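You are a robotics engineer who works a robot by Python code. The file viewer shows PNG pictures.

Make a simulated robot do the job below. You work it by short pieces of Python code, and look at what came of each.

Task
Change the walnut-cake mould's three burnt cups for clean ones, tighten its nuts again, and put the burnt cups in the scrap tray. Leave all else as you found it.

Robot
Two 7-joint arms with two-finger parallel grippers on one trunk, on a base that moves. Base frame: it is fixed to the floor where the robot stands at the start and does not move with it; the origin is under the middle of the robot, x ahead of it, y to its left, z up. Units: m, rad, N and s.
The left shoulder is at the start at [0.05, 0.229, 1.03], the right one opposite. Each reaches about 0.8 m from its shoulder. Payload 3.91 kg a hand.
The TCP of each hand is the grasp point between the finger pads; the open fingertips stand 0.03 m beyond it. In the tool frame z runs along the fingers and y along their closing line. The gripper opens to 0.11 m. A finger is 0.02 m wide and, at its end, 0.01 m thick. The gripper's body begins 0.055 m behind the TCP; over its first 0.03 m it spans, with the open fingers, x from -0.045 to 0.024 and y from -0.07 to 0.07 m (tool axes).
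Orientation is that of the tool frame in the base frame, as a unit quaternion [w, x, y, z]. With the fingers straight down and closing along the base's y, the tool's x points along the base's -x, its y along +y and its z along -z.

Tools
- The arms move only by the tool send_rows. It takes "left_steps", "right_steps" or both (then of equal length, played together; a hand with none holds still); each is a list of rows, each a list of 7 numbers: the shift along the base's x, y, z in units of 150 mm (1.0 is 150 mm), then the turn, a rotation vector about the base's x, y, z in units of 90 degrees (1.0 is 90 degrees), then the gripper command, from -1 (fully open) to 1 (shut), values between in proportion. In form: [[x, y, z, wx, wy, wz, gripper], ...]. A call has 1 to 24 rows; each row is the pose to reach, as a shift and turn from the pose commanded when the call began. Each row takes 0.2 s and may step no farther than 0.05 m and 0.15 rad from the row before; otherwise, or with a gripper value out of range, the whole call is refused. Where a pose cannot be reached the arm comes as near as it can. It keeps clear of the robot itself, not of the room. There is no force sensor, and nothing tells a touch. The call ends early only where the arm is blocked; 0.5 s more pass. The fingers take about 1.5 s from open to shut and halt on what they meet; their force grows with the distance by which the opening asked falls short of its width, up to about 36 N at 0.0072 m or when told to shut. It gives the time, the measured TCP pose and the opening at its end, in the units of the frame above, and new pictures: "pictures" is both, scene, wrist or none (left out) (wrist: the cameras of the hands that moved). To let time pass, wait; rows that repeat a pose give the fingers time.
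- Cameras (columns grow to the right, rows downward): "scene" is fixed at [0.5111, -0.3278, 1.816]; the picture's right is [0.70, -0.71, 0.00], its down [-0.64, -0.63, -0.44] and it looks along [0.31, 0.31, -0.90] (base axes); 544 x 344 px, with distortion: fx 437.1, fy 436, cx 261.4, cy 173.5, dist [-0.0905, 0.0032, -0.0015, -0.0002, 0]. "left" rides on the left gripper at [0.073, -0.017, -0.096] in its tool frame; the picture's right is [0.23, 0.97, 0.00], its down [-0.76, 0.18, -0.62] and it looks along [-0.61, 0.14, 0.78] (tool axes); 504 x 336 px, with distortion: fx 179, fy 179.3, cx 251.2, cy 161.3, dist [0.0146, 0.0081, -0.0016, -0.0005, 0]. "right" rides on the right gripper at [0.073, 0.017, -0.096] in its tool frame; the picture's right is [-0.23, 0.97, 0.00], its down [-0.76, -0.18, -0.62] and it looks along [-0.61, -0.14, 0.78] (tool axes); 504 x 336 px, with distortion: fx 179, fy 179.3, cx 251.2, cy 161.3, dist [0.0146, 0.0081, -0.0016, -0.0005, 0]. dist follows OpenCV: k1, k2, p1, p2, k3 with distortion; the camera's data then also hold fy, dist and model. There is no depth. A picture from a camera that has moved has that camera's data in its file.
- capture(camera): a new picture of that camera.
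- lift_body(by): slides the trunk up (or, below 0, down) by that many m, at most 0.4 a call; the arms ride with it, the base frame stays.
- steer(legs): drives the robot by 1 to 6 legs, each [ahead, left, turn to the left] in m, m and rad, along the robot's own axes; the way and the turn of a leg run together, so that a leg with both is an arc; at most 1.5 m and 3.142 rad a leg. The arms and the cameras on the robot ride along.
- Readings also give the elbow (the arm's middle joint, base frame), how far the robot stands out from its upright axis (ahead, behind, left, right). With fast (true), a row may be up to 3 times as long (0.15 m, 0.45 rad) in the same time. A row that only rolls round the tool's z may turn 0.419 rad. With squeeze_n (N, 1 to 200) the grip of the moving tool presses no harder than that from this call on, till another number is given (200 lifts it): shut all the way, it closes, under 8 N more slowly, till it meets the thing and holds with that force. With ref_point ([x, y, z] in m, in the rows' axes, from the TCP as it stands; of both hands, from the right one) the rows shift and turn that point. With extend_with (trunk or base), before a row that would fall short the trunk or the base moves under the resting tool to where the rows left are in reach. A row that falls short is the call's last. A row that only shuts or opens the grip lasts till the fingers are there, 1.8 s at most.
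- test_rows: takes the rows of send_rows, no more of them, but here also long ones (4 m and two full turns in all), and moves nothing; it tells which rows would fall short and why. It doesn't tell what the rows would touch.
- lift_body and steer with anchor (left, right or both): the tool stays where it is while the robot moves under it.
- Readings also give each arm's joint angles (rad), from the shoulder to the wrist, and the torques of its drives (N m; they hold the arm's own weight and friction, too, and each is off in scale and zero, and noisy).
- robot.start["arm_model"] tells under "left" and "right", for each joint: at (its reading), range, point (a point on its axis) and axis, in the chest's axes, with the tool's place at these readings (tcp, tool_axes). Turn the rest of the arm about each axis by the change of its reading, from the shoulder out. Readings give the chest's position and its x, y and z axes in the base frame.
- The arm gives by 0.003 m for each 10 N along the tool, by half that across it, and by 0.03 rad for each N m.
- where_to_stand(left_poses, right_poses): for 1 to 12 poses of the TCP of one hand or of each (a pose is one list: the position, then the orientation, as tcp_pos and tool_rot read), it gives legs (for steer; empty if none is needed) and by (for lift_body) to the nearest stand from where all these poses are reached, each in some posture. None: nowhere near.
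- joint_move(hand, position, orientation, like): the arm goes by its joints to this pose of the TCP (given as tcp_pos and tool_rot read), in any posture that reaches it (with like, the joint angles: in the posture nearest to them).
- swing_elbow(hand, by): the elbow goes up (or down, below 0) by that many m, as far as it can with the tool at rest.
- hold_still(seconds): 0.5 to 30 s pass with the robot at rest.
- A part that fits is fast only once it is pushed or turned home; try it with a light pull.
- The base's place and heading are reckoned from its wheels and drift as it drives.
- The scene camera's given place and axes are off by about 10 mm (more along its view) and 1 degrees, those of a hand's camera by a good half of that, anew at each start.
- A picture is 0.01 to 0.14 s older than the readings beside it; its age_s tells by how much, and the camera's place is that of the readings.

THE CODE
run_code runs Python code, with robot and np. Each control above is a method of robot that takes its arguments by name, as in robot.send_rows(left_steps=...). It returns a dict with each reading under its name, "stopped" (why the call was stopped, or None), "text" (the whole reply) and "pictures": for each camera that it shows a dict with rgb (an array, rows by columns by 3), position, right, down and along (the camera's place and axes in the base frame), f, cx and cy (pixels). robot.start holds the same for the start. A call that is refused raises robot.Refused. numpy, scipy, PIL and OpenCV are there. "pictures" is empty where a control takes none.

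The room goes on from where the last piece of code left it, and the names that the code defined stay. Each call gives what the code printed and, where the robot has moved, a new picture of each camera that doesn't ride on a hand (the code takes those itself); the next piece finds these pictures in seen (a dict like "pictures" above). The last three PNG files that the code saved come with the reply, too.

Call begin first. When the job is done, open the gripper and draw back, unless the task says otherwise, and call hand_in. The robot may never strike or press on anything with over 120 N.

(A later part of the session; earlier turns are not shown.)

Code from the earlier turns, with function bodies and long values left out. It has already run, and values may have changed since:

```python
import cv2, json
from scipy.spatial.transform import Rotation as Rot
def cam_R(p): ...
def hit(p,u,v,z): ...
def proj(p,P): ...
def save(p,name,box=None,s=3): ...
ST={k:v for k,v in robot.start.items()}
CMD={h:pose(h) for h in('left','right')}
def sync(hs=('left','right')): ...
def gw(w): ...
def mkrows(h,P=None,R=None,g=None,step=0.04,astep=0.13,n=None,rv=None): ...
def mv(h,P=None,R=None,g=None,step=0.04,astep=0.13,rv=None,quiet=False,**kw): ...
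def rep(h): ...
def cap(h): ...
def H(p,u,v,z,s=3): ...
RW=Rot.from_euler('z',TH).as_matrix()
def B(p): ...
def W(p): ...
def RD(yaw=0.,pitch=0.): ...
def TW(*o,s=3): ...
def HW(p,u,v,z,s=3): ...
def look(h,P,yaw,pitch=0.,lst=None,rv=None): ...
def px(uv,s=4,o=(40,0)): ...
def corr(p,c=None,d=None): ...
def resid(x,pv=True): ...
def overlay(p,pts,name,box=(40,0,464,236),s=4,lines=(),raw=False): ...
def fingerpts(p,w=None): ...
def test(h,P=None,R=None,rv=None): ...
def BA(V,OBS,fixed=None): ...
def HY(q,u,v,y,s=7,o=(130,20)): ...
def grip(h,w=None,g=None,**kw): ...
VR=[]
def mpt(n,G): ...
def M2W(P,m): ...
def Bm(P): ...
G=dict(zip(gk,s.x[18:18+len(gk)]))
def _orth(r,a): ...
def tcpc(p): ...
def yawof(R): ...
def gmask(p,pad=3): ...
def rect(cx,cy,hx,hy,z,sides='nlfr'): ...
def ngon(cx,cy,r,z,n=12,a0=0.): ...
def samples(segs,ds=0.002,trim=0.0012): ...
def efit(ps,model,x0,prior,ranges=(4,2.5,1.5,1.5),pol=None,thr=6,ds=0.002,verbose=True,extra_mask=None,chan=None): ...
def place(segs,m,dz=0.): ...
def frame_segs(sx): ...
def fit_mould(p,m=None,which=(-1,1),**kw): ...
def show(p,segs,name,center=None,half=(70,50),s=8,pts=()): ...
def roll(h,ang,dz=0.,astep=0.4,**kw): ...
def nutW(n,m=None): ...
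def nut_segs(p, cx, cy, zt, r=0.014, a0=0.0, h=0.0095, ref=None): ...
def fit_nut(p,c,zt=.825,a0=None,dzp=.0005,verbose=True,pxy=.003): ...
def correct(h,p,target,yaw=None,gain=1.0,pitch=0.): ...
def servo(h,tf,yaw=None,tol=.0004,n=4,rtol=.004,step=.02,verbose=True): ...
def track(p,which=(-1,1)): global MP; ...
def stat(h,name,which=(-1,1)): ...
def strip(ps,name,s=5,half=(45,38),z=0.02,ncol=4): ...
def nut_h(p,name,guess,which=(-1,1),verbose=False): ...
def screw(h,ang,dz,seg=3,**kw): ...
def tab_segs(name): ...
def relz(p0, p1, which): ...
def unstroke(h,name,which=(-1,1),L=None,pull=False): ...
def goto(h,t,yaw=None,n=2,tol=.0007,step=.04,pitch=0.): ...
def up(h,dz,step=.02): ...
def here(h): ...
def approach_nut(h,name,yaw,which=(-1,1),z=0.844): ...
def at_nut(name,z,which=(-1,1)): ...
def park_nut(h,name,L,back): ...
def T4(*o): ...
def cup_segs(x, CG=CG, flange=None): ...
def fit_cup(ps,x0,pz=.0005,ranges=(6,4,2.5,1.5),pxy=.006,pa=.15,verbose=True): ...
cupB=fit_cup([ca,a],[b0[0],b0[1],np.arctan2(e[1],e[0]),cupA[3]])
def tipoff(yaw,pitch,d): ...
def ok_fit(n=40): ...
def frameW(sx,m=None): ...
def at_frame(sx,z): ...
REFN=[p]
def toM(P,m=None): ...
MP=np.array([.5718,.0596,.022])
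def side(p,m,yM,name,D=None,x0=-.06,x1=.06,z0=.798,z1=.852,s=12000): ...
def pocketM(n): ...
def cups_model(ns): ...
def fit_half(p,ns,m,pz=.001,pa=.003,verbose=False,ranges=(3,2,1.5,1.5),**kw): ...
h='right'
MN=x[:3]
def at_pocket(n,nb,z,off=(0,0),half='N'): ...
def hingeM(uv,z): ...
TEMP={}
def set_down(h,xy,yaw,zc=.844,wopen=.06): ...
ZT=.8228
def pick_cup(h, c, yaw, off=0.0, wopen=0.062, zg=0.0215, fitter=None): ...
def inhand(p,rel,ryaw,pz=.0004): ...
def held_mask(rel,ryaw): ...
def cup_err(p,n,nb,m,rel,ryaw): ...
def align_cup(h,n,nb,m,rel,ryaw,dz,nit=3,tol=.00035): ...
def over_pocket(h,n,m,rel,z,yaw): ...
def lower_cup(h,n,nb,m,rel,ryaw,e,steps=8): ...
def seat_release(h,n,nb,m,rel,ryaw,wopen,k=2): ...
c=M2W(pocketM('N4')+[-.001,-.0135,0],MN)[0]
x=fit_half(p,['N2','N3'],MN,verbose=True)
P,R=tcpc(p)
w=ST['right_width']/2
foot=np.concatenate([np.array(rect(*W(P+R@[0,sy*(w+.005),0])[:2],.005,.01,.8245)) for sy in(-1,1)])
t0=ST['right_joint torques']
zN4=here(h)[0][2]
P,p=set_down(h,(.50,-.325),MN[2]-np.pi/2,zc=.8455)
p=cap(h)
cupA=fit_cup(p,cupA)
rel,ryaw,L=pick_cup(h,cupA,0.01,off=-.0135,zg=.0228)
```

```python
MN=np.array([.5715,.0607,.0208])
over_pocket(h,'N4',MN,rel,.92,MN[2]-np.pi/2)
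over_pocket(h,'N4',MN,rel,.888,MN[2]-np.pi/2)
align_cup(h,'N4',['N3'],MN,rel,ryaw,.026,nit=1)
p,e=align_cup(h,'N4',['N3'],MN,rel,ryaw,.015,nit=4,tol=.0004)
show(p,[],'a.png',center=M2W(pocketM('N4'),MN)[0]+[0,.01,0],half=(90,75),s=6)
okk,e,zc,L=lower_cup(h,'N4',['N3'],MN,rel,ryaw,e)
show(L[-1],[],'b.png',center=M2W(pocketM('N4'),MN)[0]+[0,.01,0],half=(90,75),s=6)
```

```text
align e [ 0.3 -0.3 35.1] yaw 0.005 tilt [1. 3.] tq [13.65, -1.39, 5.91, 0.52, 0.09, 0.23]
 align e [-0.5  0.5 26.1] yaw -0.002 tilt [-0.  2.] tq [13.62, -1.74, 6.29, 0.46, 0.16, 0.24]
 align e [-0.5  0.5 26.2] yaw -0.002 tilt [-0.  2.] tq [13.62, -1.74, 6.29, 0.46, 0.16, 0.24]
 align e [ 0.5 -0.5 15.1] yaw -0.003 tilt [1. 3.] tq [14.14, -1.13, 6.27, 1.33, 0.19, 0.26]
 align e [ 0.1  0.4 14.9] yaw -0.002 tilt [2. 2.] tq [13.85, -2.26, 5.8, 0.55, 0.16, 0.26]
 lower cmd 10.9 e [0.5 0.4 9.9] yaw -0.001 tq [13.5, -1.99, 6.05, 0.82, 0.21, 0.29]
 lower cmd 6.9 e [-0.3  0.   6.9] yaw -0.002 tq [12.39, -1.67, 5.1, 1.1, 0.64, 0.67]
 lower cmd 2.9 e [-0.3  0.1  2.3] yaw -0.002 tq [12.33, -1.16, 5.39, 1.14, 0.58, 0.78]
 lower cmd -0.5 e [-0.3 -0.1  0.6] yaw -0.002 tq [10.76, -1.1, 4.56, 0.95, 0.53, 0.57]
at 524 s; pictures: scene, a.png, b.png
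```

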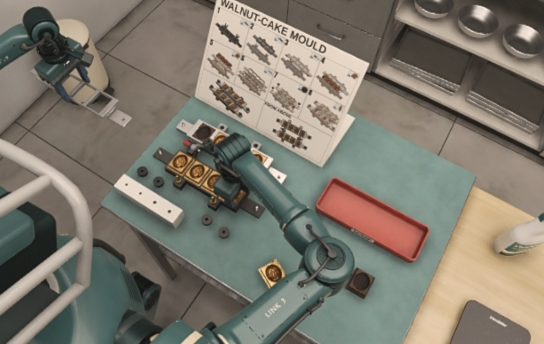

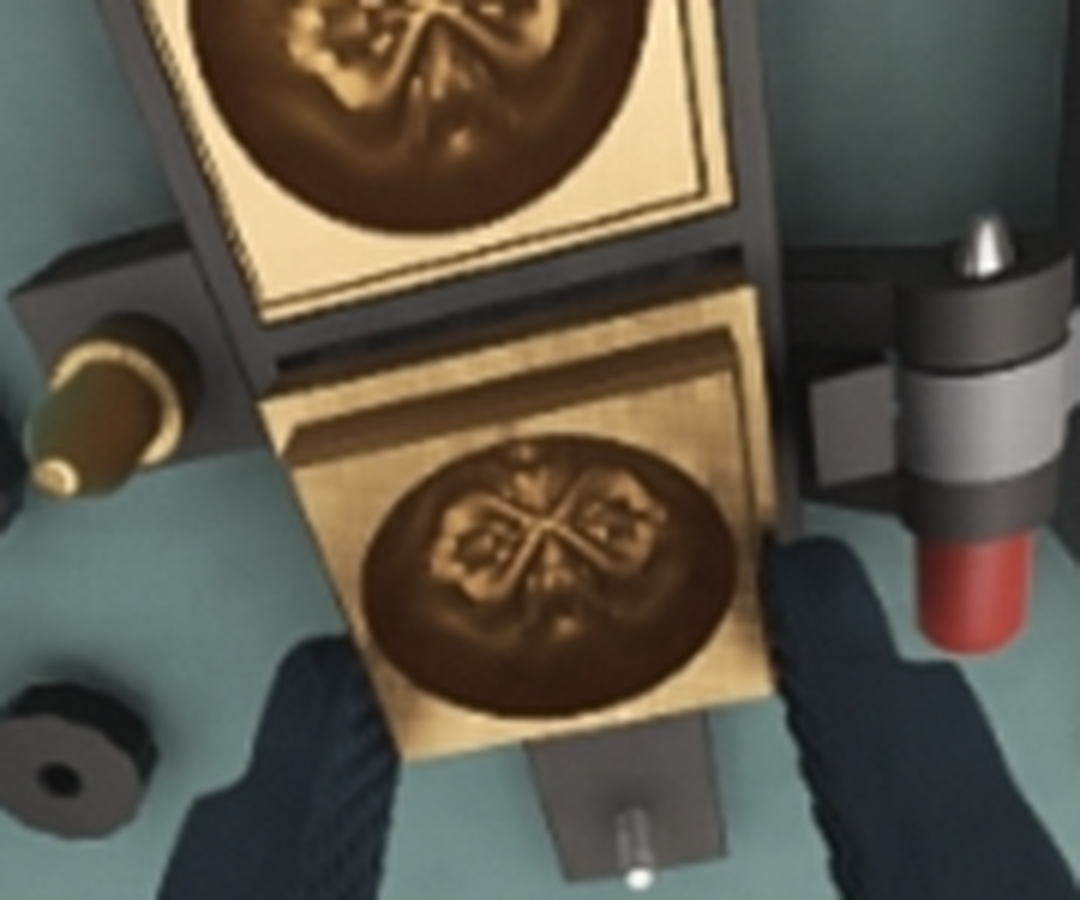

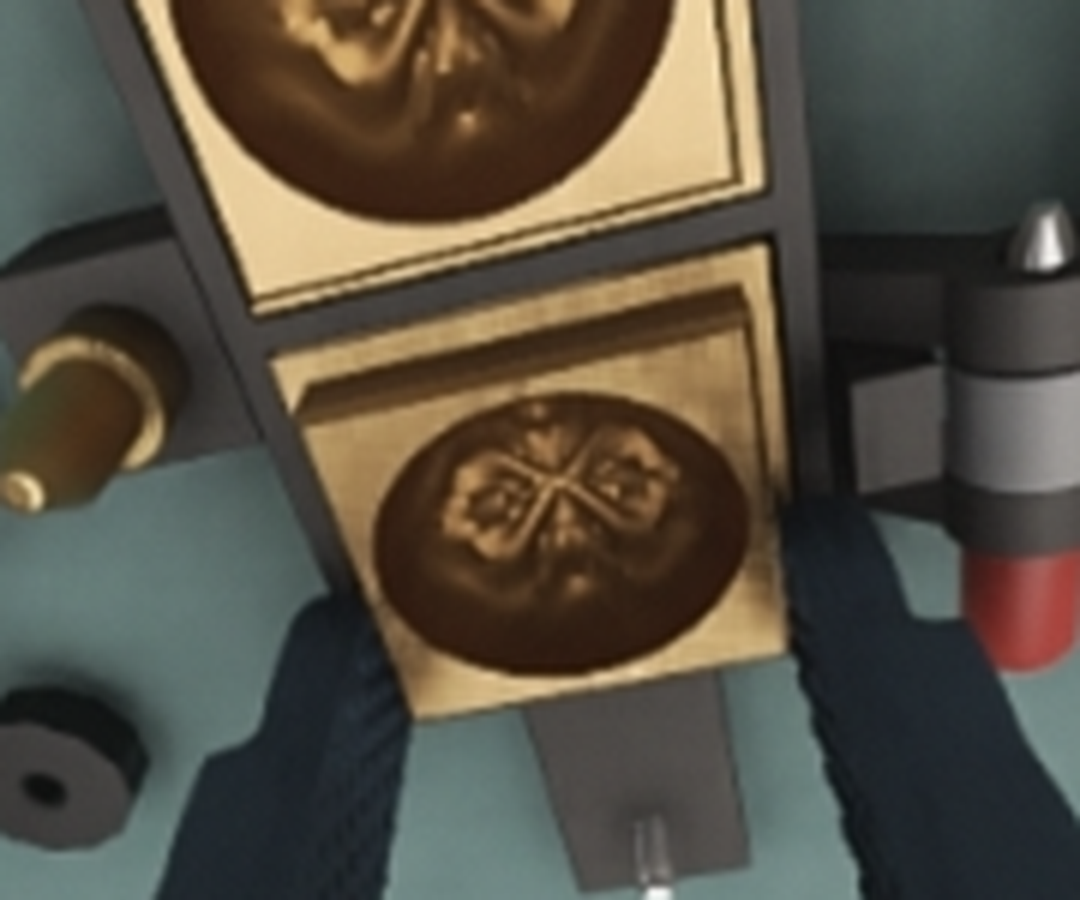

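```python
p=seat_release(h,'N4',['N3'],MN,rel,ryaw,.0545,k=1)
up(h,.03); grip(h,.11)
v1=goto(h,[.52,.085,.96],yaw=-1.55,n=0)
roll(h,-3.14,astep=.38,quiet=True)
v2=goto(h,[.52,.035,.96],yaw=-4.69,n=0)
def check_cups(vs,ns,m):
    for n in ns:
        c=M2W(pocketM(n),m)[0]; f=fit_cup(vs,[c[0],c[1],m[2],c[2]],pz=.003,ranges=(3,2,1.5),verbose=False)
        print(n,((toM(f[[0,1,3]],m)-pocketM(n))*1000).round(1),round(f[2]-m[2],3),np.round(efit.q,2))
check_cups([v1,v2],['N1','N2','N3','N4'],MN)
save(np.vstack([v1['rgb'][:200,100:400],v2['rgb'][:200,100:400]]),'a.png',s=3)
roll(h,3.14,astep=.38,quiet=True)
goto(h,[.47,-.30,1.0],yaw=-1.55,n=0);
```

```text
seat [-0.3 -0.2  0.6] [9.7, -1.54, 3.31, 0.15, 0.4, 0.61]
seated err [-0.5  0.1  2.1] 0.003 [122.     0.15   0.86]
N1 [-0.1  0.7 -0.5] 0.002 [2.32e+02 2.00e-01 8.70e-01]
N2 [-0.5  0.7 -1. ] 0.003 [2.43e+02 2.00e-01 9.60e-01]
N3 [-0.2  0.6 -1. ] -0.002 [2.44e+02 1.90e-01 9.50e-01]
N4 [-0.8 -0.2 -1. ] 0.002 [2.44e+02 2.00e-01 9.30e-01]
at 538 s; pictures: scene, a.png
```

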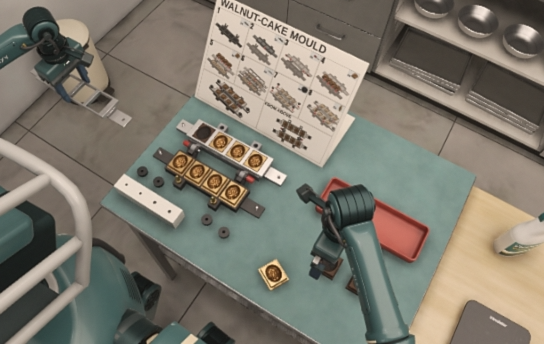

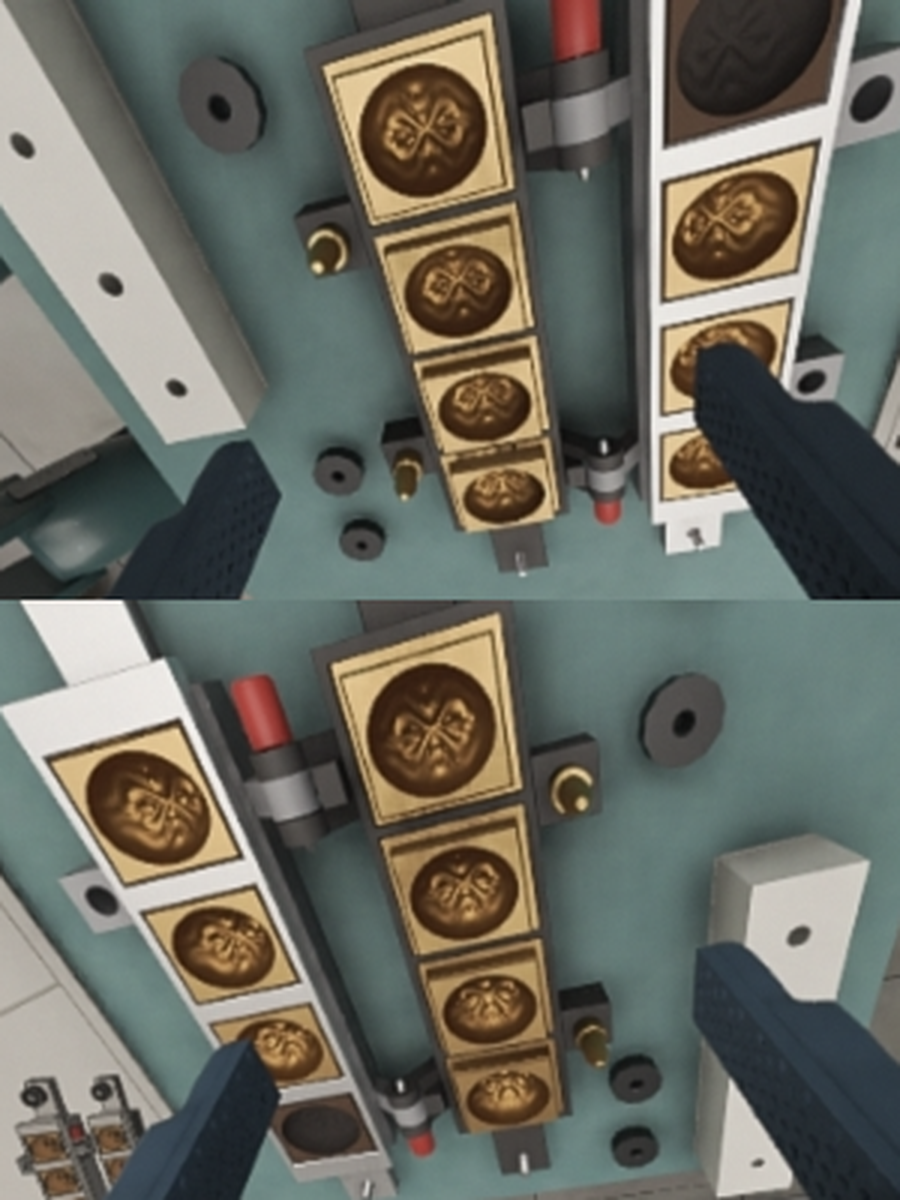

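```python
def frame6(sx):
    s,pol=frame_segs(sx); s=np.array(s,float)[:20]; pol=pol[:20]; c=np.array([sx*G['hx'],0,G['zt']])
    def model(x): # centre xyz, rotations about x, y, z
        R=Rot.from_euler('xyz',x[3:6]).as_matrix(); return ((s.reshape(-1,3)-c)@R.T+x[:3]).reshape(-1,2,3)
    return model,pol
def Tof(x): T=np.eye(4); T[:3,:3]=Rot.from_euler('xyz',x[3:6]).as_matrix(); T[:3,3]=x[:3]; return T
def xof(T): return np.r_[T[:3,3],Rot.from_matrix(T[:3,:3]).as_euler('xyz')]
def Ttool(p): P,R=tcpc(p); T=np.eye(4); T[:3,:3]=RW.T@R; T[:3,3]=W(P); return T
def fit_frame(p,sx,x0,pr=(.003,.003,.001,.002,.002,.02),**kw):
    model,pol=frame6(sx); return efit(p,model,x0,pr,pol=pol,ds=.003,verbose=False,**kw)
def frame_mask(Th):
    def f(p):
        T=Ttool(p)@Th; m=np.zeros(p['rgb'].shape[:2],np.uint8); q=corr(p)
        pts=np.array([(T@[sx*.031,y,z,1])[:3] for sx in(-1,1) for y in np.arange(-.12,.121,.01) for z in(0,-.011)])
        c=(Bm(pts)-q['position'])@cam_R(q); k=(c[:,2]>.02)&(np.abs(c[:,1]/c[:,2])<1.3)
        cv2.fillConvexPoly(m,cv2.convexHull(proj(q,Bm(pts[k])).round().astype(np.int32)),1); return m>0
    return f
class Held:
    def __init__(s,h,sx,pref):
        s.h=h;s.sx=sx
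        xh=fit_frame(pref,sx,np.r_[frameW(sx),0,0,MP[2]]); print('held',xh.round(4),np.round(efit.q,2))
        s.Th=np.linalg.inv(Ttool(pref))@Tof(xh)
        s.xo=fit_frame(pref,-sx,np.r_[frameW(-sx),0,0,MP[2]],extra_mask=frame_mask(s.Th)); print('other',s.xo.round(4),np.round(efit.q,2))
        s.rel=np.linalg.inv(Tof(s.xo))@Tof(xh); s.seat=Tof(xh)
    def err(s,p):
        xo=fit_frame(p,-s.sx,s.xo,pr=(.003,.003,.0007,.001,.001,.003),extra_mask=frame_mask(s.Th)); q1=efit.q
        Tn=Ttool(p)@s.Th; tgt=Tof(xo)@s.rel
        return Tn[:3,3]-tgt[:3,3],Rot.from_matrix(Tn[:3,:3]@tgt[:3,:3].T).as_rotvec(),q1
    def slip(s,p):
        x0=xof(Ttool(p)@s.Th); x=fit_frame(p,s.sx,x0,pr=(.002,.002,.002,.02,.02,.02),ranges=(3,2,1.5)); return ((x-x0)*1000).round(1),np.round(efit.q,2)
HN=Held('left',-1,REFN[1])
for p in REFN[1:7]:
    e,r,q=HN.err(p); print((e*1000).round(1),(r*1000).round(1),np.round(q,2),HN.slip(p))
h='left'; pn=cap(h); print('now',HN.slip(pn))
Ttgt=HN.seat@np.linalg.inv(HN.Th); print(Ttgt[:3,3])
p=goto(h,[Ttgt[0,3],Ttgt[1,3],.97],yaw=MP[2]+np.pi/2,n=0,step=.025)
p=goto(h,[Ttgt[0,3],Ttgt[1,3],.91],yaw=MP[2]+np.pi/2,n=0,step=.02)
e,r,q=HN.err(p); print((e*1000).round(1),(r*1000).round(1),np.round(q,2),HN.slip(p))
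save(np.hstack([REFN[6]['rgb'][:220,130:380],p['rgb'][:220,130:380]]),'a.png',s=3.4)
```

```text
held [ 0.5198  0.0594  0.8352 -0.0075  0.0022  0.0208] [2.31e+02 1.90e-01 9.70e-01]
other [ 6.234e-01  6.180e-02  8.345e-01 -8.000e-04 -4.400e-03  2.520e-02] [2.02e+02 1.30e-01 8.20e-01]
[ 0. -0.  0.] [0.1 0.1 0. ] [2.02e+02 1.20e-01 8.20e-01] (array([ 0. ,  0. , -0. , -0.3,  3.9,  0.3]), array([2.31e+02, 2.00e-01, 9.80e-01]))
[0.8 0.7 2.8] [-0.1  1.1  0.1] [2.08e+02 1.30e-01 8.50e-01] (array([-0. , -0.1,  0. ,  0.7,  0.9,  0.1]), array([2.41e+02, 1.80e-01, 9.30e-01]))
[0.9 0.6 8.8] [ 1.5 -0.   1.9] [2.12e+02 1.30e-01 8.40e-01] (array([-0. , -0.2,  0.1,  1.5, -2.3, -0.2]), array([2.42e+02, 1.70e-01, 9.30e-01]))
[ 1.3  0.8 15.4] [0.6 1.2 1.1] [2.17e+02 1.30e-01 8.80e-01] (array([-0.1, -0.1, -0. ,  1.6, -1.2,  0. ]), array([2.38e+02, 1.70e-01, 9.20e-01]))
[ 1.6 -0.1 23.8] [1.3 3.7 0.7] [2.2e+02 1.5e-01 9.1e-01] (array([ 0.1, -0. ,  0.1,  0.1,  2.8,  0.1]), array([2.34e+02, 2.20e-01, 9.40e-01]))
[ 1.9  0.3 38.8] [5.7 0.5 3.5] [2.51e+02 1.70e-01 9.70e-01] (array([-0.1,  0. , -0.1,  1.2,  0.7,  0.3]), array([2.28e+02, 1.90e-01, 9.40e-01]))
now (array([-0.1,  0. , -0.1,  2.7, -0.8, -0.3]), array([176.  ,   0.24,   0.84]))
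[0.51982447 0.05807372 0.85555105]
[-0.3 -0.9 56.3] [2.9 8.  7.4] [2.73e+02 1.90e-01 9.50e-01] (array([-0.1,  0. , -0.2,  1.4,  0.6,  0. ]), array([2.22e+02, 2.00e-01, 9.20e-01]))
at 543 s; pictures: scene, a.png
```

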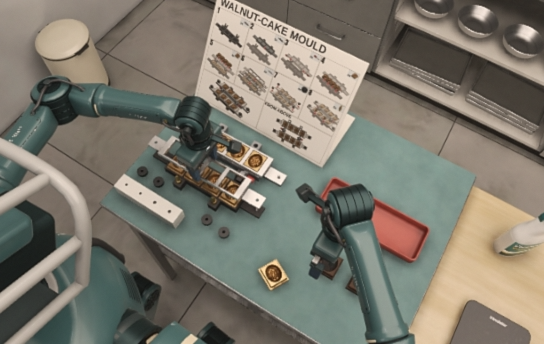

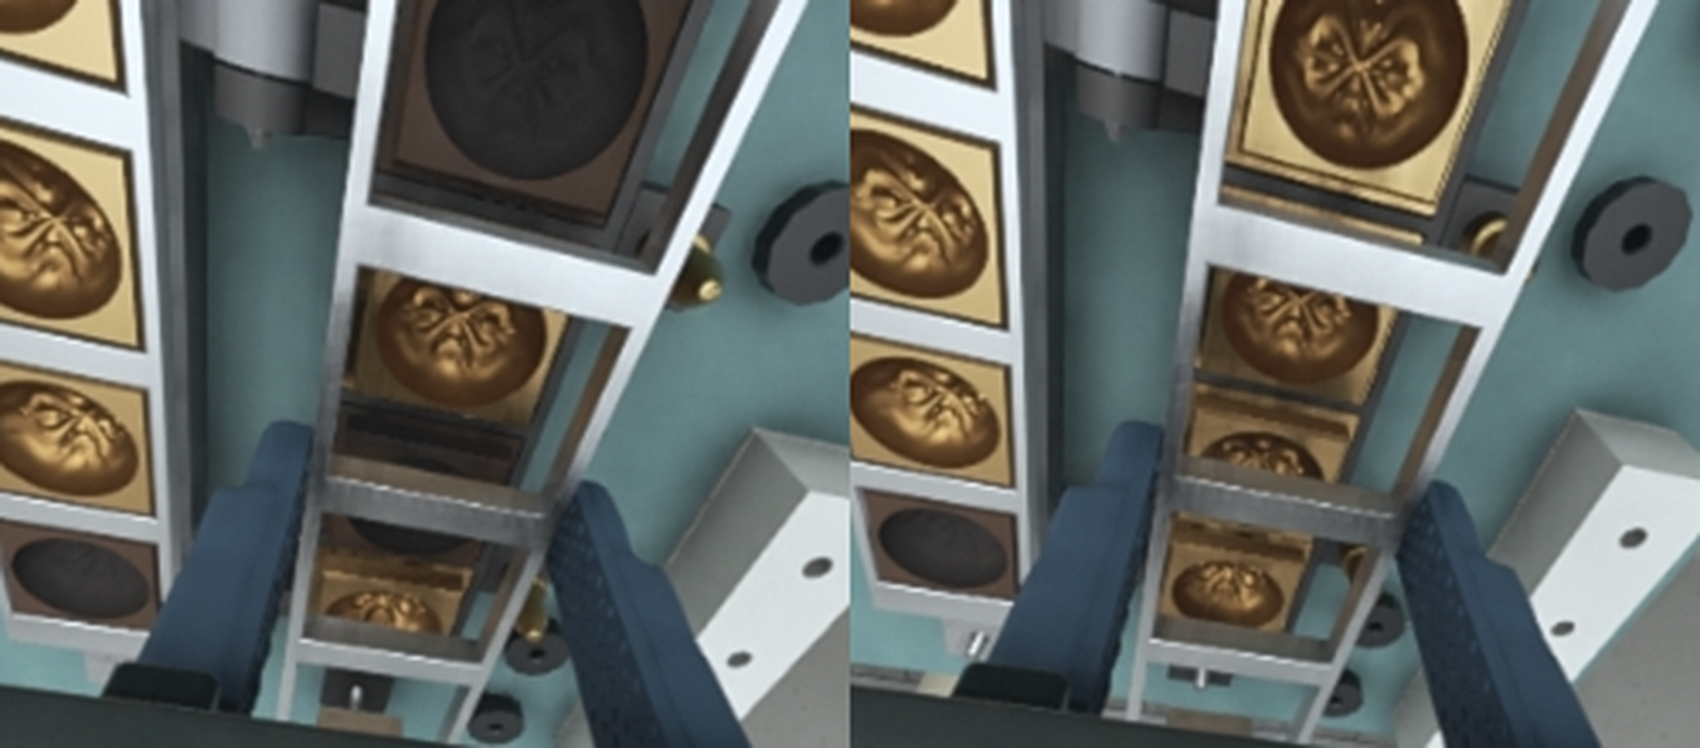

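```python
def align_frame(Hd,dz,bias=(0,0),nit=4,tol=.0004):
    h=Hd.h
    for i in range(nit+1):
        p=cap(h); e,r,q=Hd.err(p); e[:2]-=bias
        print(' align e',(e*1000).round(1),'r',(r*1000).round(1),np.round(q,2),'tq',ST[h+'_joint torques'][:6])
        if q[0]<60 or q[2]<.65: raise RuntimeError('poor fit')
        if (np.abs(e[:2]).max()<tol and abs(e[2]-dz)<.0015 and abs(r[2])<.003 and abs(r[0])<.005 and abs(r[1])<.008) or i==nit: return p,e
        rv=-r*(np.abs(r)>[.004,.006,.002])*.8
        d=np.r_[-e[:2],dz-e[2]]*(1 if np.abs(e[:2]).max()>.002 or abs(dz-e[2])>.002 else .7)
        mv(h,CMD[h][0]+RW@d,rv=RW@rv,step=.008,quiet=True)
def lower_frame(Hd,e,bias=(0,0),steps=8):
    h=Hd.h; zc=e[2]; L=[]
    for i in range(steps):
        dz=min(.004,max(zc,0)+.0005)
        lat=-.6*e[:2]*(np.abs(e[:2])>.0003)*(e[2]>.008)
        mv(h,CMD[h][0]+RW@np.r_[lat,-dz],step=.002,quiet=True); zc-=dz
        p=cap(h); e,r,q=Hd.err(p); e[:2]-=np.array(bias)*np.clip(e[2]/.015,0,1); L.append(p)
        print(' lower cmd %.1f'%(zc*1000),'e',(e*1000).round(1),'r',(r*1000).round(1),'tq',ST[h+'_joint torques'][:6],'slip',Hd.slip(p)[0])
        if e[2]-zc>.003: print('blocked'); return False,e,zc,L
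        if zc<=0: return True,e,zc,L
    return False,e,zc,L
bias=(.0005,.0003)
align_frame(HN,.03,bias,nit=1)
p,e=align_frame(HN,.021,bias,nit=5)
okk,e,zc,L=lower_frame(HN,e,bias)
save(np.hstack([REFN[1]['rgb'][:220,130:380],L[-1]['rgb'][:220,130:380]]),'a.png',s=3.4)
```

```text
align e [-0.8 -1.2 56.3] r [3.1 7.9 7.4] [2.73e+02 2.00e-01 9.50e-01] tq [21.99, -0.43, 4.72, 0.29, 0.16, -0.01]
 align e [-0.6 -0.9 28.3] r [ 5.9 -5.2 -1.6] [2.32e+02 1.60e-01 9.30e-01] tq [21.68, -0.75, 4.85, 0.18, 0.18, 0.05]
 align e [-0.6 -0.9 28.3] r [ 5.9 -5.2 -1.6] [2.33e+02 1.60e-01 9.30e-01] tq [21.68, -0.75, 4.85, 0.18, 0.18, 0.05]
 align e [ 0.4 -0.1 22.1] r [-4.4 -7.6  3.5] [2.21e+02 1.50e-01 9.00e-01] tq [21.32, -0.81, 4.4, 0.69, 0.02, -0.09]
 align e [-0.4  0.8 21.7] r [1.7 0.6 2.9] [2.25e+02 1.50e-01 9.00e-01] tq [22.02, -0.82, 4.34, 0.49, 0.15, 0.03]
 align e [-0.2  0.9 20.8] r [ 2.7 -1.4 -4.4] [2.21e+02 1.40e-01 8.90e-01] tq [21.78, -0.87, 4.27, 0.28, 0.23, -0.05]
 align e [ 0.4  0.2 20.7] r [ 4.1 -1.9  1.4] [2.22e+02 1.50e-01 8.60e-01] tq [21.92, -1.21, 4.48, 0.38, 0.12, 0.04]
 lower cmd 16.7 e [ 0.7  0.4 17.5] r [2.  0.4 1.7] tq [21.18, -1.53, 4.63, 0.03, -0.05, -0.11] slip [-0.  -0.1  0.1  1.4  1.  -1. ]
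 lower cmd 12.7 e [ 0.7  0.5 13.4] r [ 2.9 -0.7  1.7] tq [21.11, -0.65, 4.6, 0.66, 0.05, -0.06] slip [-0.1 -0.2  0.1  1.  -1.8 -0.9]
 lower cmd 8.7 e [0.2 0.  9.5] r [ 2.7 -1.1  2.3] tq [21.1, -0.66, 4.6, 0.96, 0.08, -0.11] slip [ 0.  -0.2  0.1  1.5  1.  -1.4]
 lower cmd 4.7 e [0.3 0.3 5.8] r [ 2.1 -1.8  1.6] tq [21.23, -0.68, 4.63, 0.89, 0.04, -0.11] slip [ 0.  -0.1  0.   2.1  1.4 -1.4]
 lower cmd 0.7 e [0.6 0.6 1.1] r [ 2.1 -2.2  1. ] tq [21.23, -1.53, 4.41, 0.55, 0.0, -0.12] slip [ 0.1 -0.   0.   0.7  6.3 -0.9]
 lower cmd -0.5 e [0.6 0.6 0.5] r [ 1.2 -2.4  0.7] tq [21.23, -1.24, 4.28, 0.44, 0.02, -0.12] slip [ 0.  -0.   0.   0.2  3.3 -1. ]
at 551 s; pictures: scene, a.png
```

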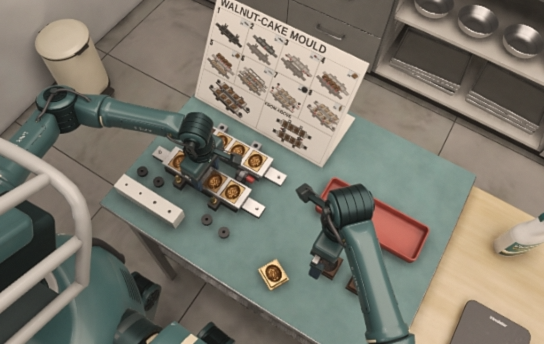

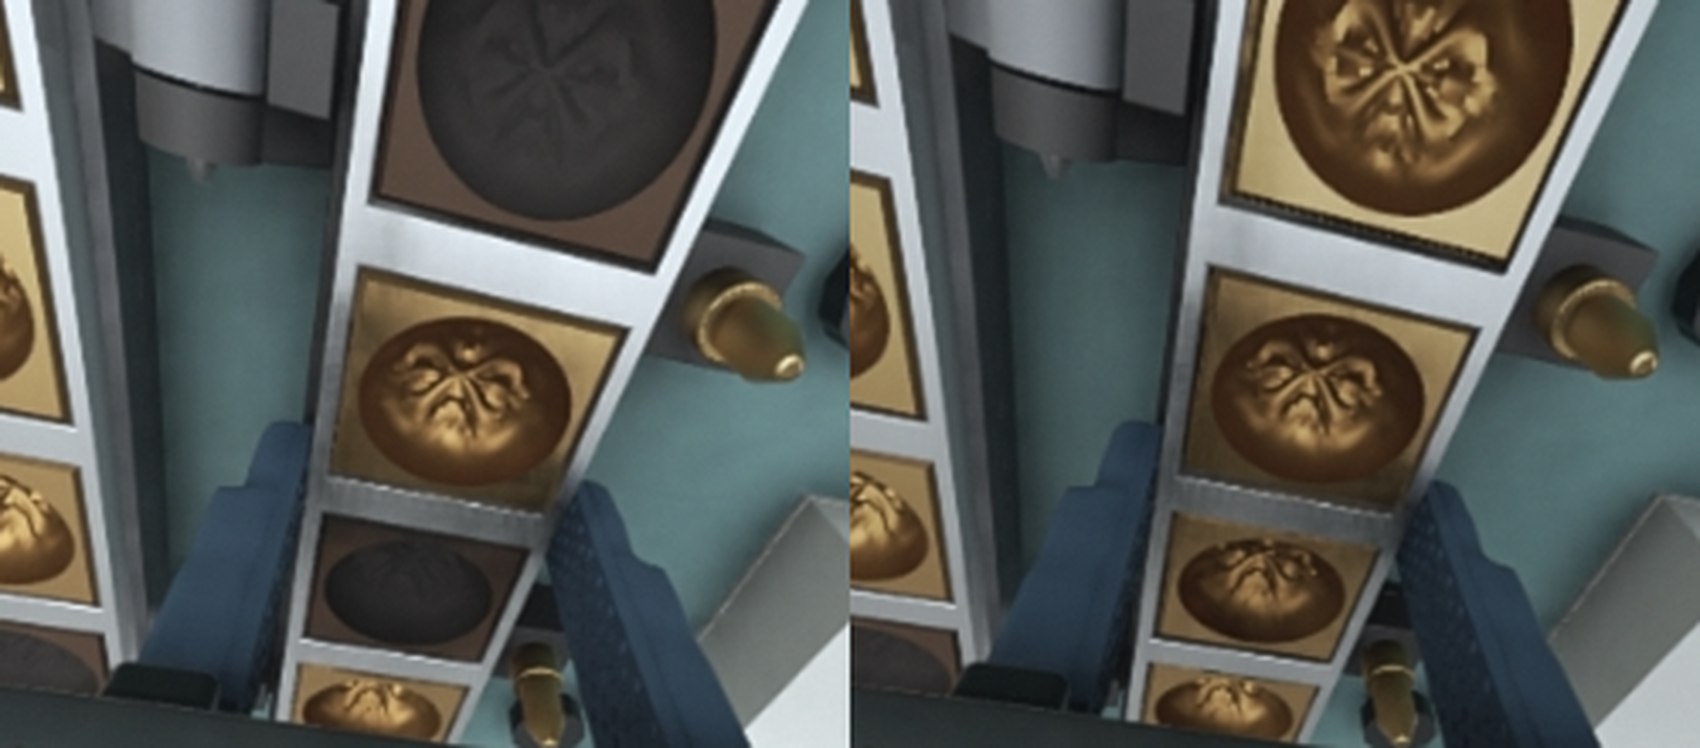

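```python
def seat_frame(Hd,e):
    h=Hd.h
    for i in range(2):
        mv(h,CMD[h][0]+RW@np.r_[-.6*e[:2]*(i==0),-.0013],quiet=True); p=cap(h); e,r,q=Hd.err(p); print(' seat',(e*1000).round(1),(r*1000).round(1),ST[h+'_joint torques'][:6])
    up(h,.001); grip(h,.072); up(h,.02,step=.006); up(h,.06)
seat_frame(HN,e)
p=goto(h,[.52,.10,.97],yaw=0.02,n=0); grip(h,.11); p=cap(h)
for sx in(-1,1): print(fit_frame(p,sx,np.r_[frameW(sx),0,0,MP[2]],pr=(.003,.003,.002,.005,.005,.02)).round(4),efit.q)
save(p,'a.png',box=(40,0,464,236),s=4)
# reach tests for the far half
t=robot.test_rows(left_steps=mkrows('left',B([cupB[0],cupB[1],.85]),RD(cupB[2]+np.pi/2-np.pi),n=12)); print(t['text'])
t=robot.test_rows(left_steps=mkrows('left',B([cupB[0],cupB[1],.85]),RD(cupB[2]+np.pi/2),n=12)); print(t['text'])
c=frameW(1); test('right',B([c[0],c[1],.853]),RD(-1.55)); test('right',B([c[0],c[1],.93]),RD(-1.55));
```

```text
seat [ 0.6  0.4 -0.1] [ 0.4 -3.1  0.8] [19.36, -1.68, 3.54, 0.92, 0.24, -0.17]
 seat [ 0.3 -0.4 -0. ] [ 0.  -0.3  1.3] [18.9, -1.83, 3.1, 0.52, 0.05, -0.27]
[ 5.205e-01  5.930e-02  8.330e-01  6.000e-04 -3.840e-02  2.180e-02] (423, np.float64(0.17043329543394406), np.float64(0.9148936170212766))
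[ 0.6248  0.0621  0.832  -0.0057 -0.0274  0.0223] (298, np.float64(0.12259898418731588), np.float64(0.9765100671140939))
left hand would fall short: row 12 (row 12: joint 2 at its end (1 is at the shoulder); short by 0.008 m and 0.017 rad; no clear posture reaches the last pose from here; it does with the base -0.071 m ahead and -0.071 to the left; it does with the tool turned by [-0.262, 0.052, 0.0] rad about the base axes; with extend_with the robot looks for a place from which the rows are in reach)
left hand would fall short: row 12 (row 12: joint 2 at its end (1 is at the shoulder); short by 0.008 m and 0.052 rad; no clear posture reaches the last pose from here; it does with the base -0.071 m ahead and -0.071 to the left; it does with the tool turned by [-0.052, -0.262, 0.0] rad about the base axes; with extend_with the robot looks for a place from which the rows are in reach)
every row is in reach
every row is in reach
at 559 s; pictures: scene, a.png
```

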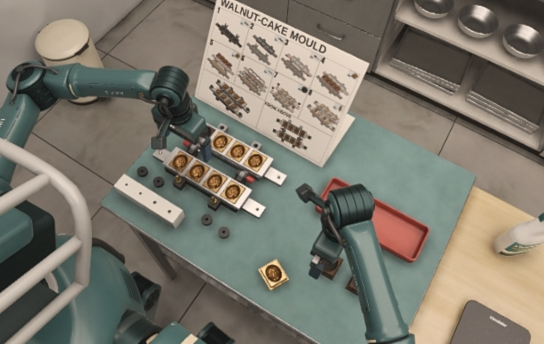

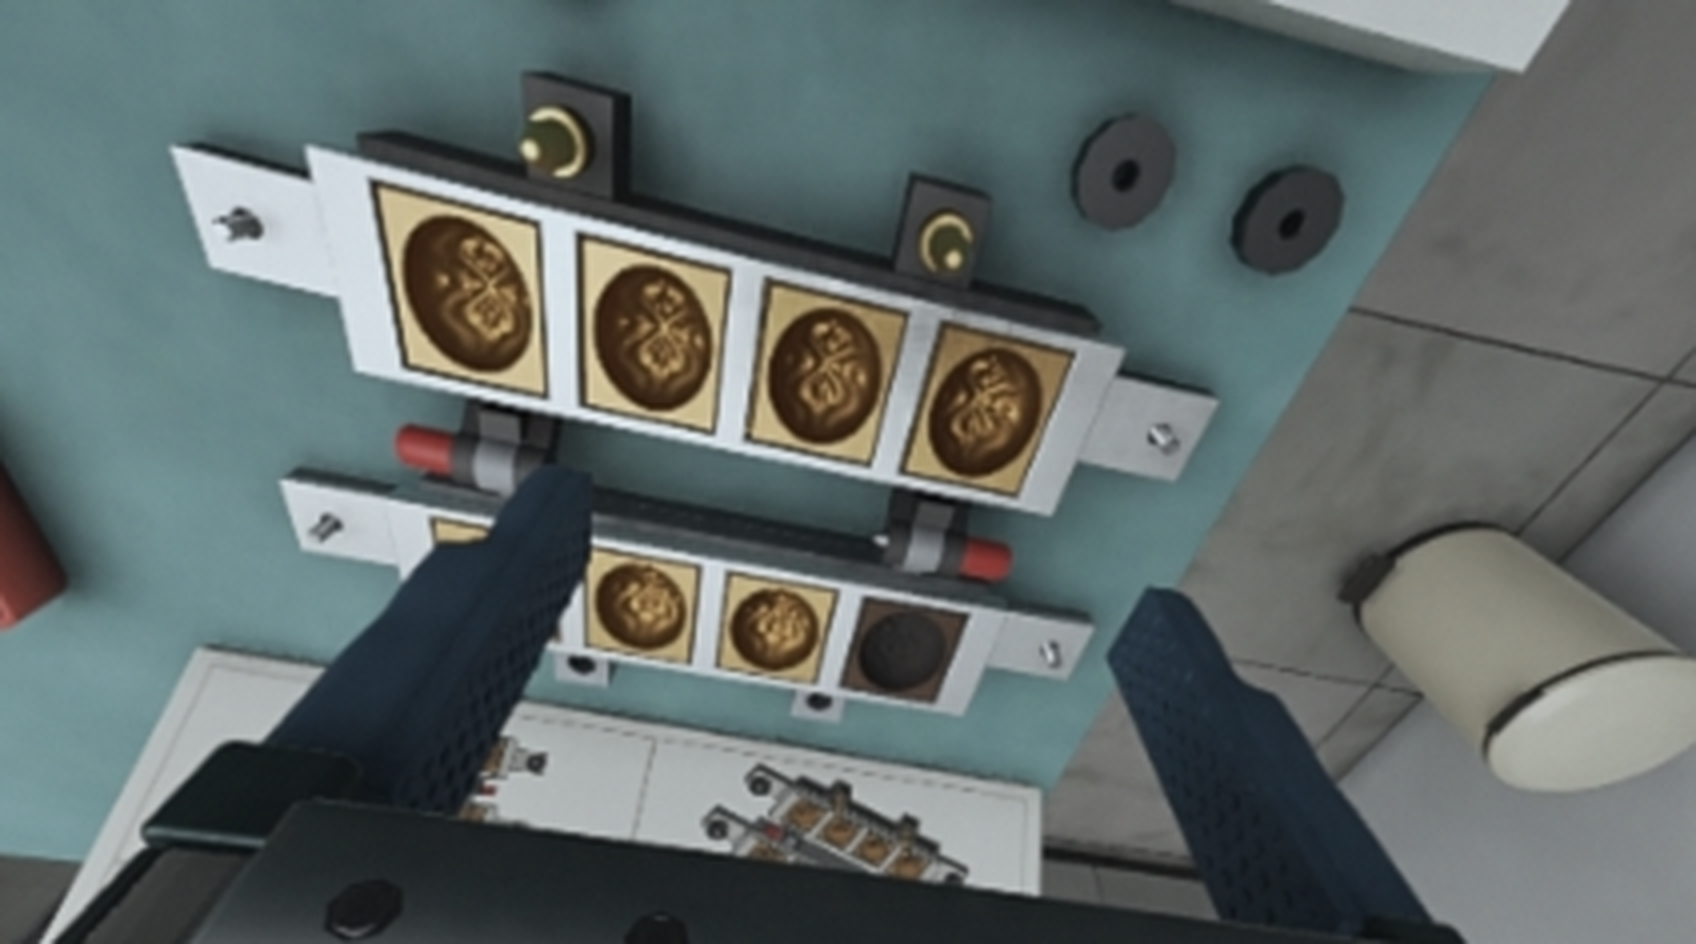

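```python
for xy in [(.44,-.125),(.36,-.03),(.36,-.10),(.52,-.15)]:
    print(xy,robot.test_rows(left_steps=mkrows('left',B([xy[0],xy[1],.845]),RD(1.59),n=12))['text'][:150])
print('front edge',W(hit(corr(VR[3]),*px((1000,733)),.8)),W(hit(corr(VR[3]),*px((1600,633)),.8)))
goto('left',[.47,.27,1.0],yaw=1.59,n=0)
h='right'
yB=cupB[2]+np.pi/2-np.pi
goto(h,[cupB[0],cupB[1],.93],yaw=yB,n=0); p=cap(h); cupB=fit_cup(p,cupB); ok_fit()
rel,ryaw,L=pick_cup(h,cupB,yB)
P,p=set_down(h,(.44,-.14),MN[2]-np.pi/2,zc=ZT+rel[2])
cupB=fit_cup(p,[.44,-.14,.02,ZT]); ok_fit(); show(p,cup_segs(cupB),'a.png')
```

```text
(0.44, -0.125) every row is in reach
(0.36, -0.03) every row is in reach
(0.36, -0.1) every row is in reach
(0.52, -0.15) every row is in reach
front edge [ 0.32936349 -0.06108093  0.8       ] [ 0.33413917 -0.33560313  0.8       ]
efit n 122 med|e| 0.19 inl 0.97 x [ 0.4066 -0.2151  1.1077  0.8235]
 servo 0 d [-1.1  2.5  1.1] rv [-4. -1. -3.]
 servo 1 d [-0.2 -0.8 -0.4] rv [-6. -2. -2.]
 servo 2 d [-0.2 -0.7 -0.2] rv [2. 5. 5.]
right t 570.8 p [ 0.7377 -0.1735  0.8453] err [ 1.1 -0.8 -0.4] rerr [-0.001 -0.003  0.   ] w 0.0495 q [ 1.21  1.03 -1.54  2.2  -1.89  1.46 -1.49] tq [8.03, 1.1, 4.41, 1.33, 0.16, 0.33, -0.08]
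in hand [ 0.8 -0.3 21.1] -0.0016 [70.    0.1   0.97]
(array([ 0.44023558, -0.13844782,  0.84533573]), np.float64(-1.5523846260788943)) [10.63, -0.33, 5.19, 1.76, 0.13, 0.19, -0.11] [7.62, -0.79, 3.3, 0.62, 0.26, 0.35, -0.15]
efit n 122 med|e| 0.16 inl 0.88 x [ 0.4396 -0.1384  0.0213  0.823 ]
at 580 s; pictures: scene, a.png
```

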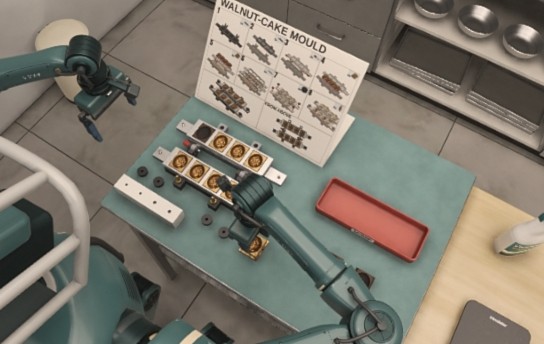

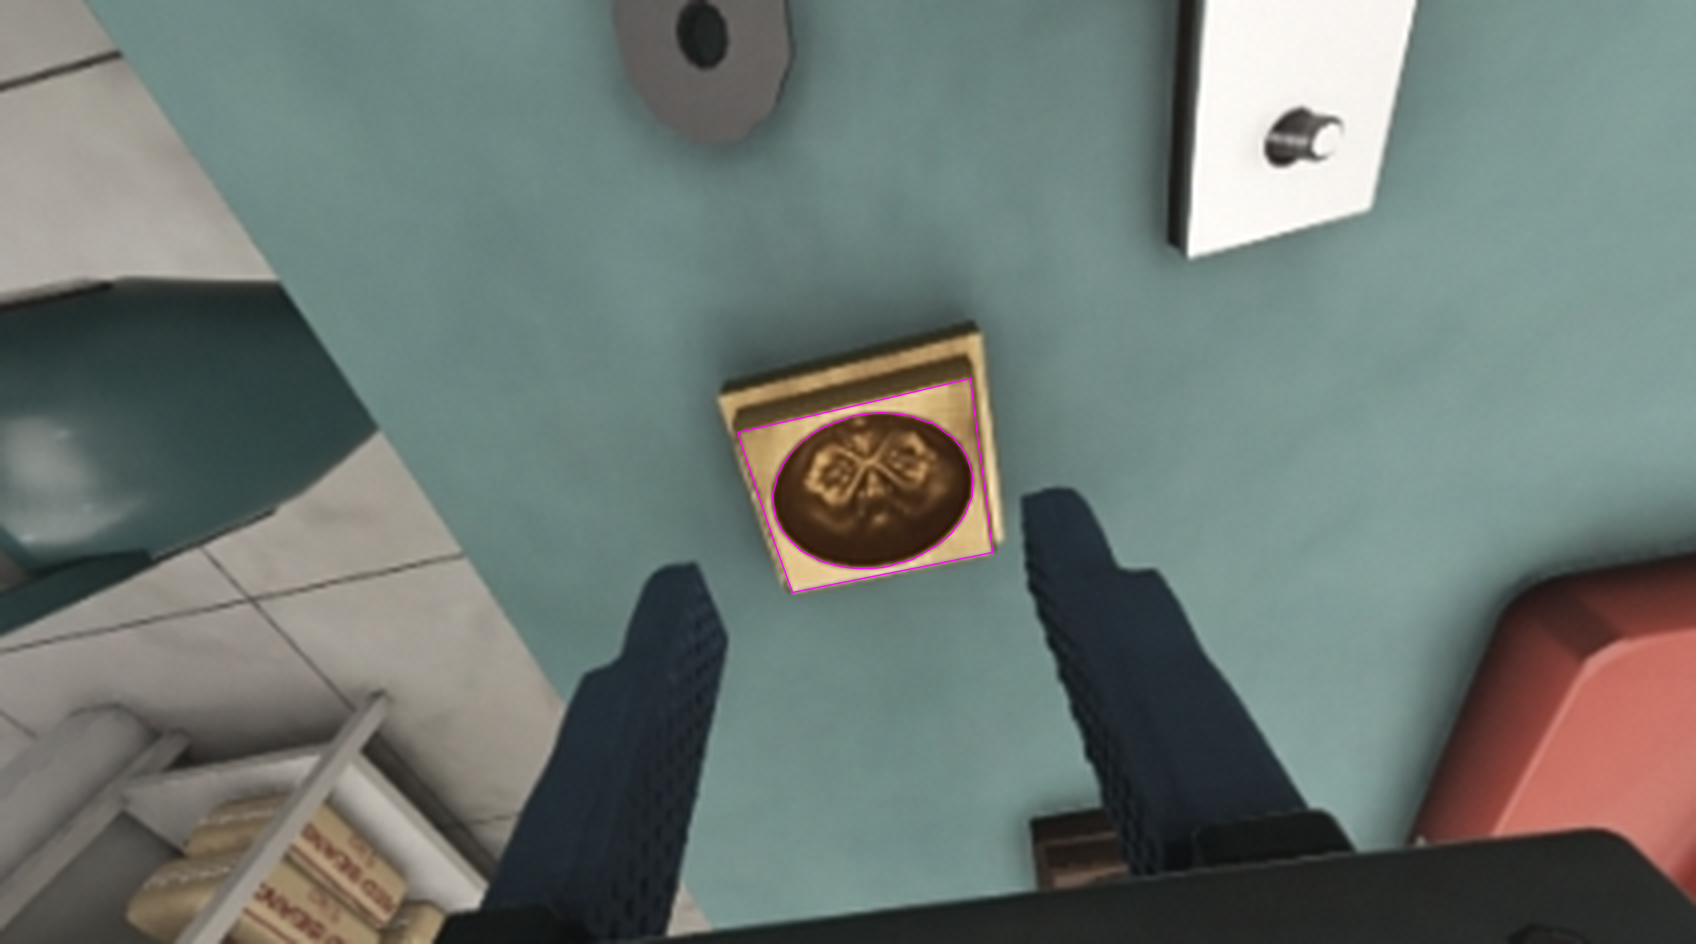

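```python
MP=np.array([.5718,.0605,.023])
grip(h,.072); c=frameW(1)
goto(h,[c[0],c[1],.93],yaw=MP[2]-np.pi/2,n=0)
goto(h,[c[0],c[1],.885],yaw=MP[2]-np.pi/2,n=0)
p=servo(h,at_frame(1,.875),yaw=MP[2]-np.pi/2,n=2,tol=.0006); print(MP); rep(h)
up(h,-.021,step=.008)
p=servo(h,at_frame(1,.8535),yaw=MP[2]-np.pi/2,n=3,tol=.0005); rep(h); print(MP)
x,S_=fit_mould(p); show(p,place(S_,x[:3],x[3]),'a.png')
```

```text
servo 0 d [ -1.2   1.1 -10.1] rv [-0. -0.  6.]
 servo 1 d [-0.6 -0.1  1.7] rv [ 1. -0. -4.]
 servo 2 d [-0.6  0.1 -0.2] rv [-0. -0. -1.]
[0.57025803 0.06118091 0.02715614]
right t 584.9 p [0.8877 0.1448 0.8756] err [ 0.5  0.2 -2.5] rerr [-0.008  0.001  0.006] w 0.0725 q [ 1.41 -0.2  -1.49  0.63 -1.76  1.51 -0.76] tq [15.34, -1.98, 3.36, 1.15, 0.24, 0.41, -0.06]
 servo 0 d [-0.8  0.7 -1.3] rv [ 0. -1.  2.]
 servo 1 d [ 0.  -0.8 -0.9] rv [-0.  1.  1.]
 servo 2 d [ 0.3  0.5 -0.1] rv [1. 1. 3.]
 servo 3 d [ 0.2 -0.4  0.1] rv [-1.  0.  3.]
right t 587.7 p [0.8862 0.1462 0.8557] err [-0.5  1.3  0.9] rerr [-0.005  0.001  0.006] w 0.0725 q [ 1.37 -0.21 -1.5   0.6  -1.77  1.47 -0.78] tq [15.01, -2.19, 3.17, 0.87, 0.12, 0.39, -0.03]
[0.57122752 0.06120781 0.02647158]
efit n 356 med|e| 0.39 inl 0.65 x [ 0.5713  0.0611  0.0245 -0.0006]
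at 588 s; pictures: scene, a.png
```

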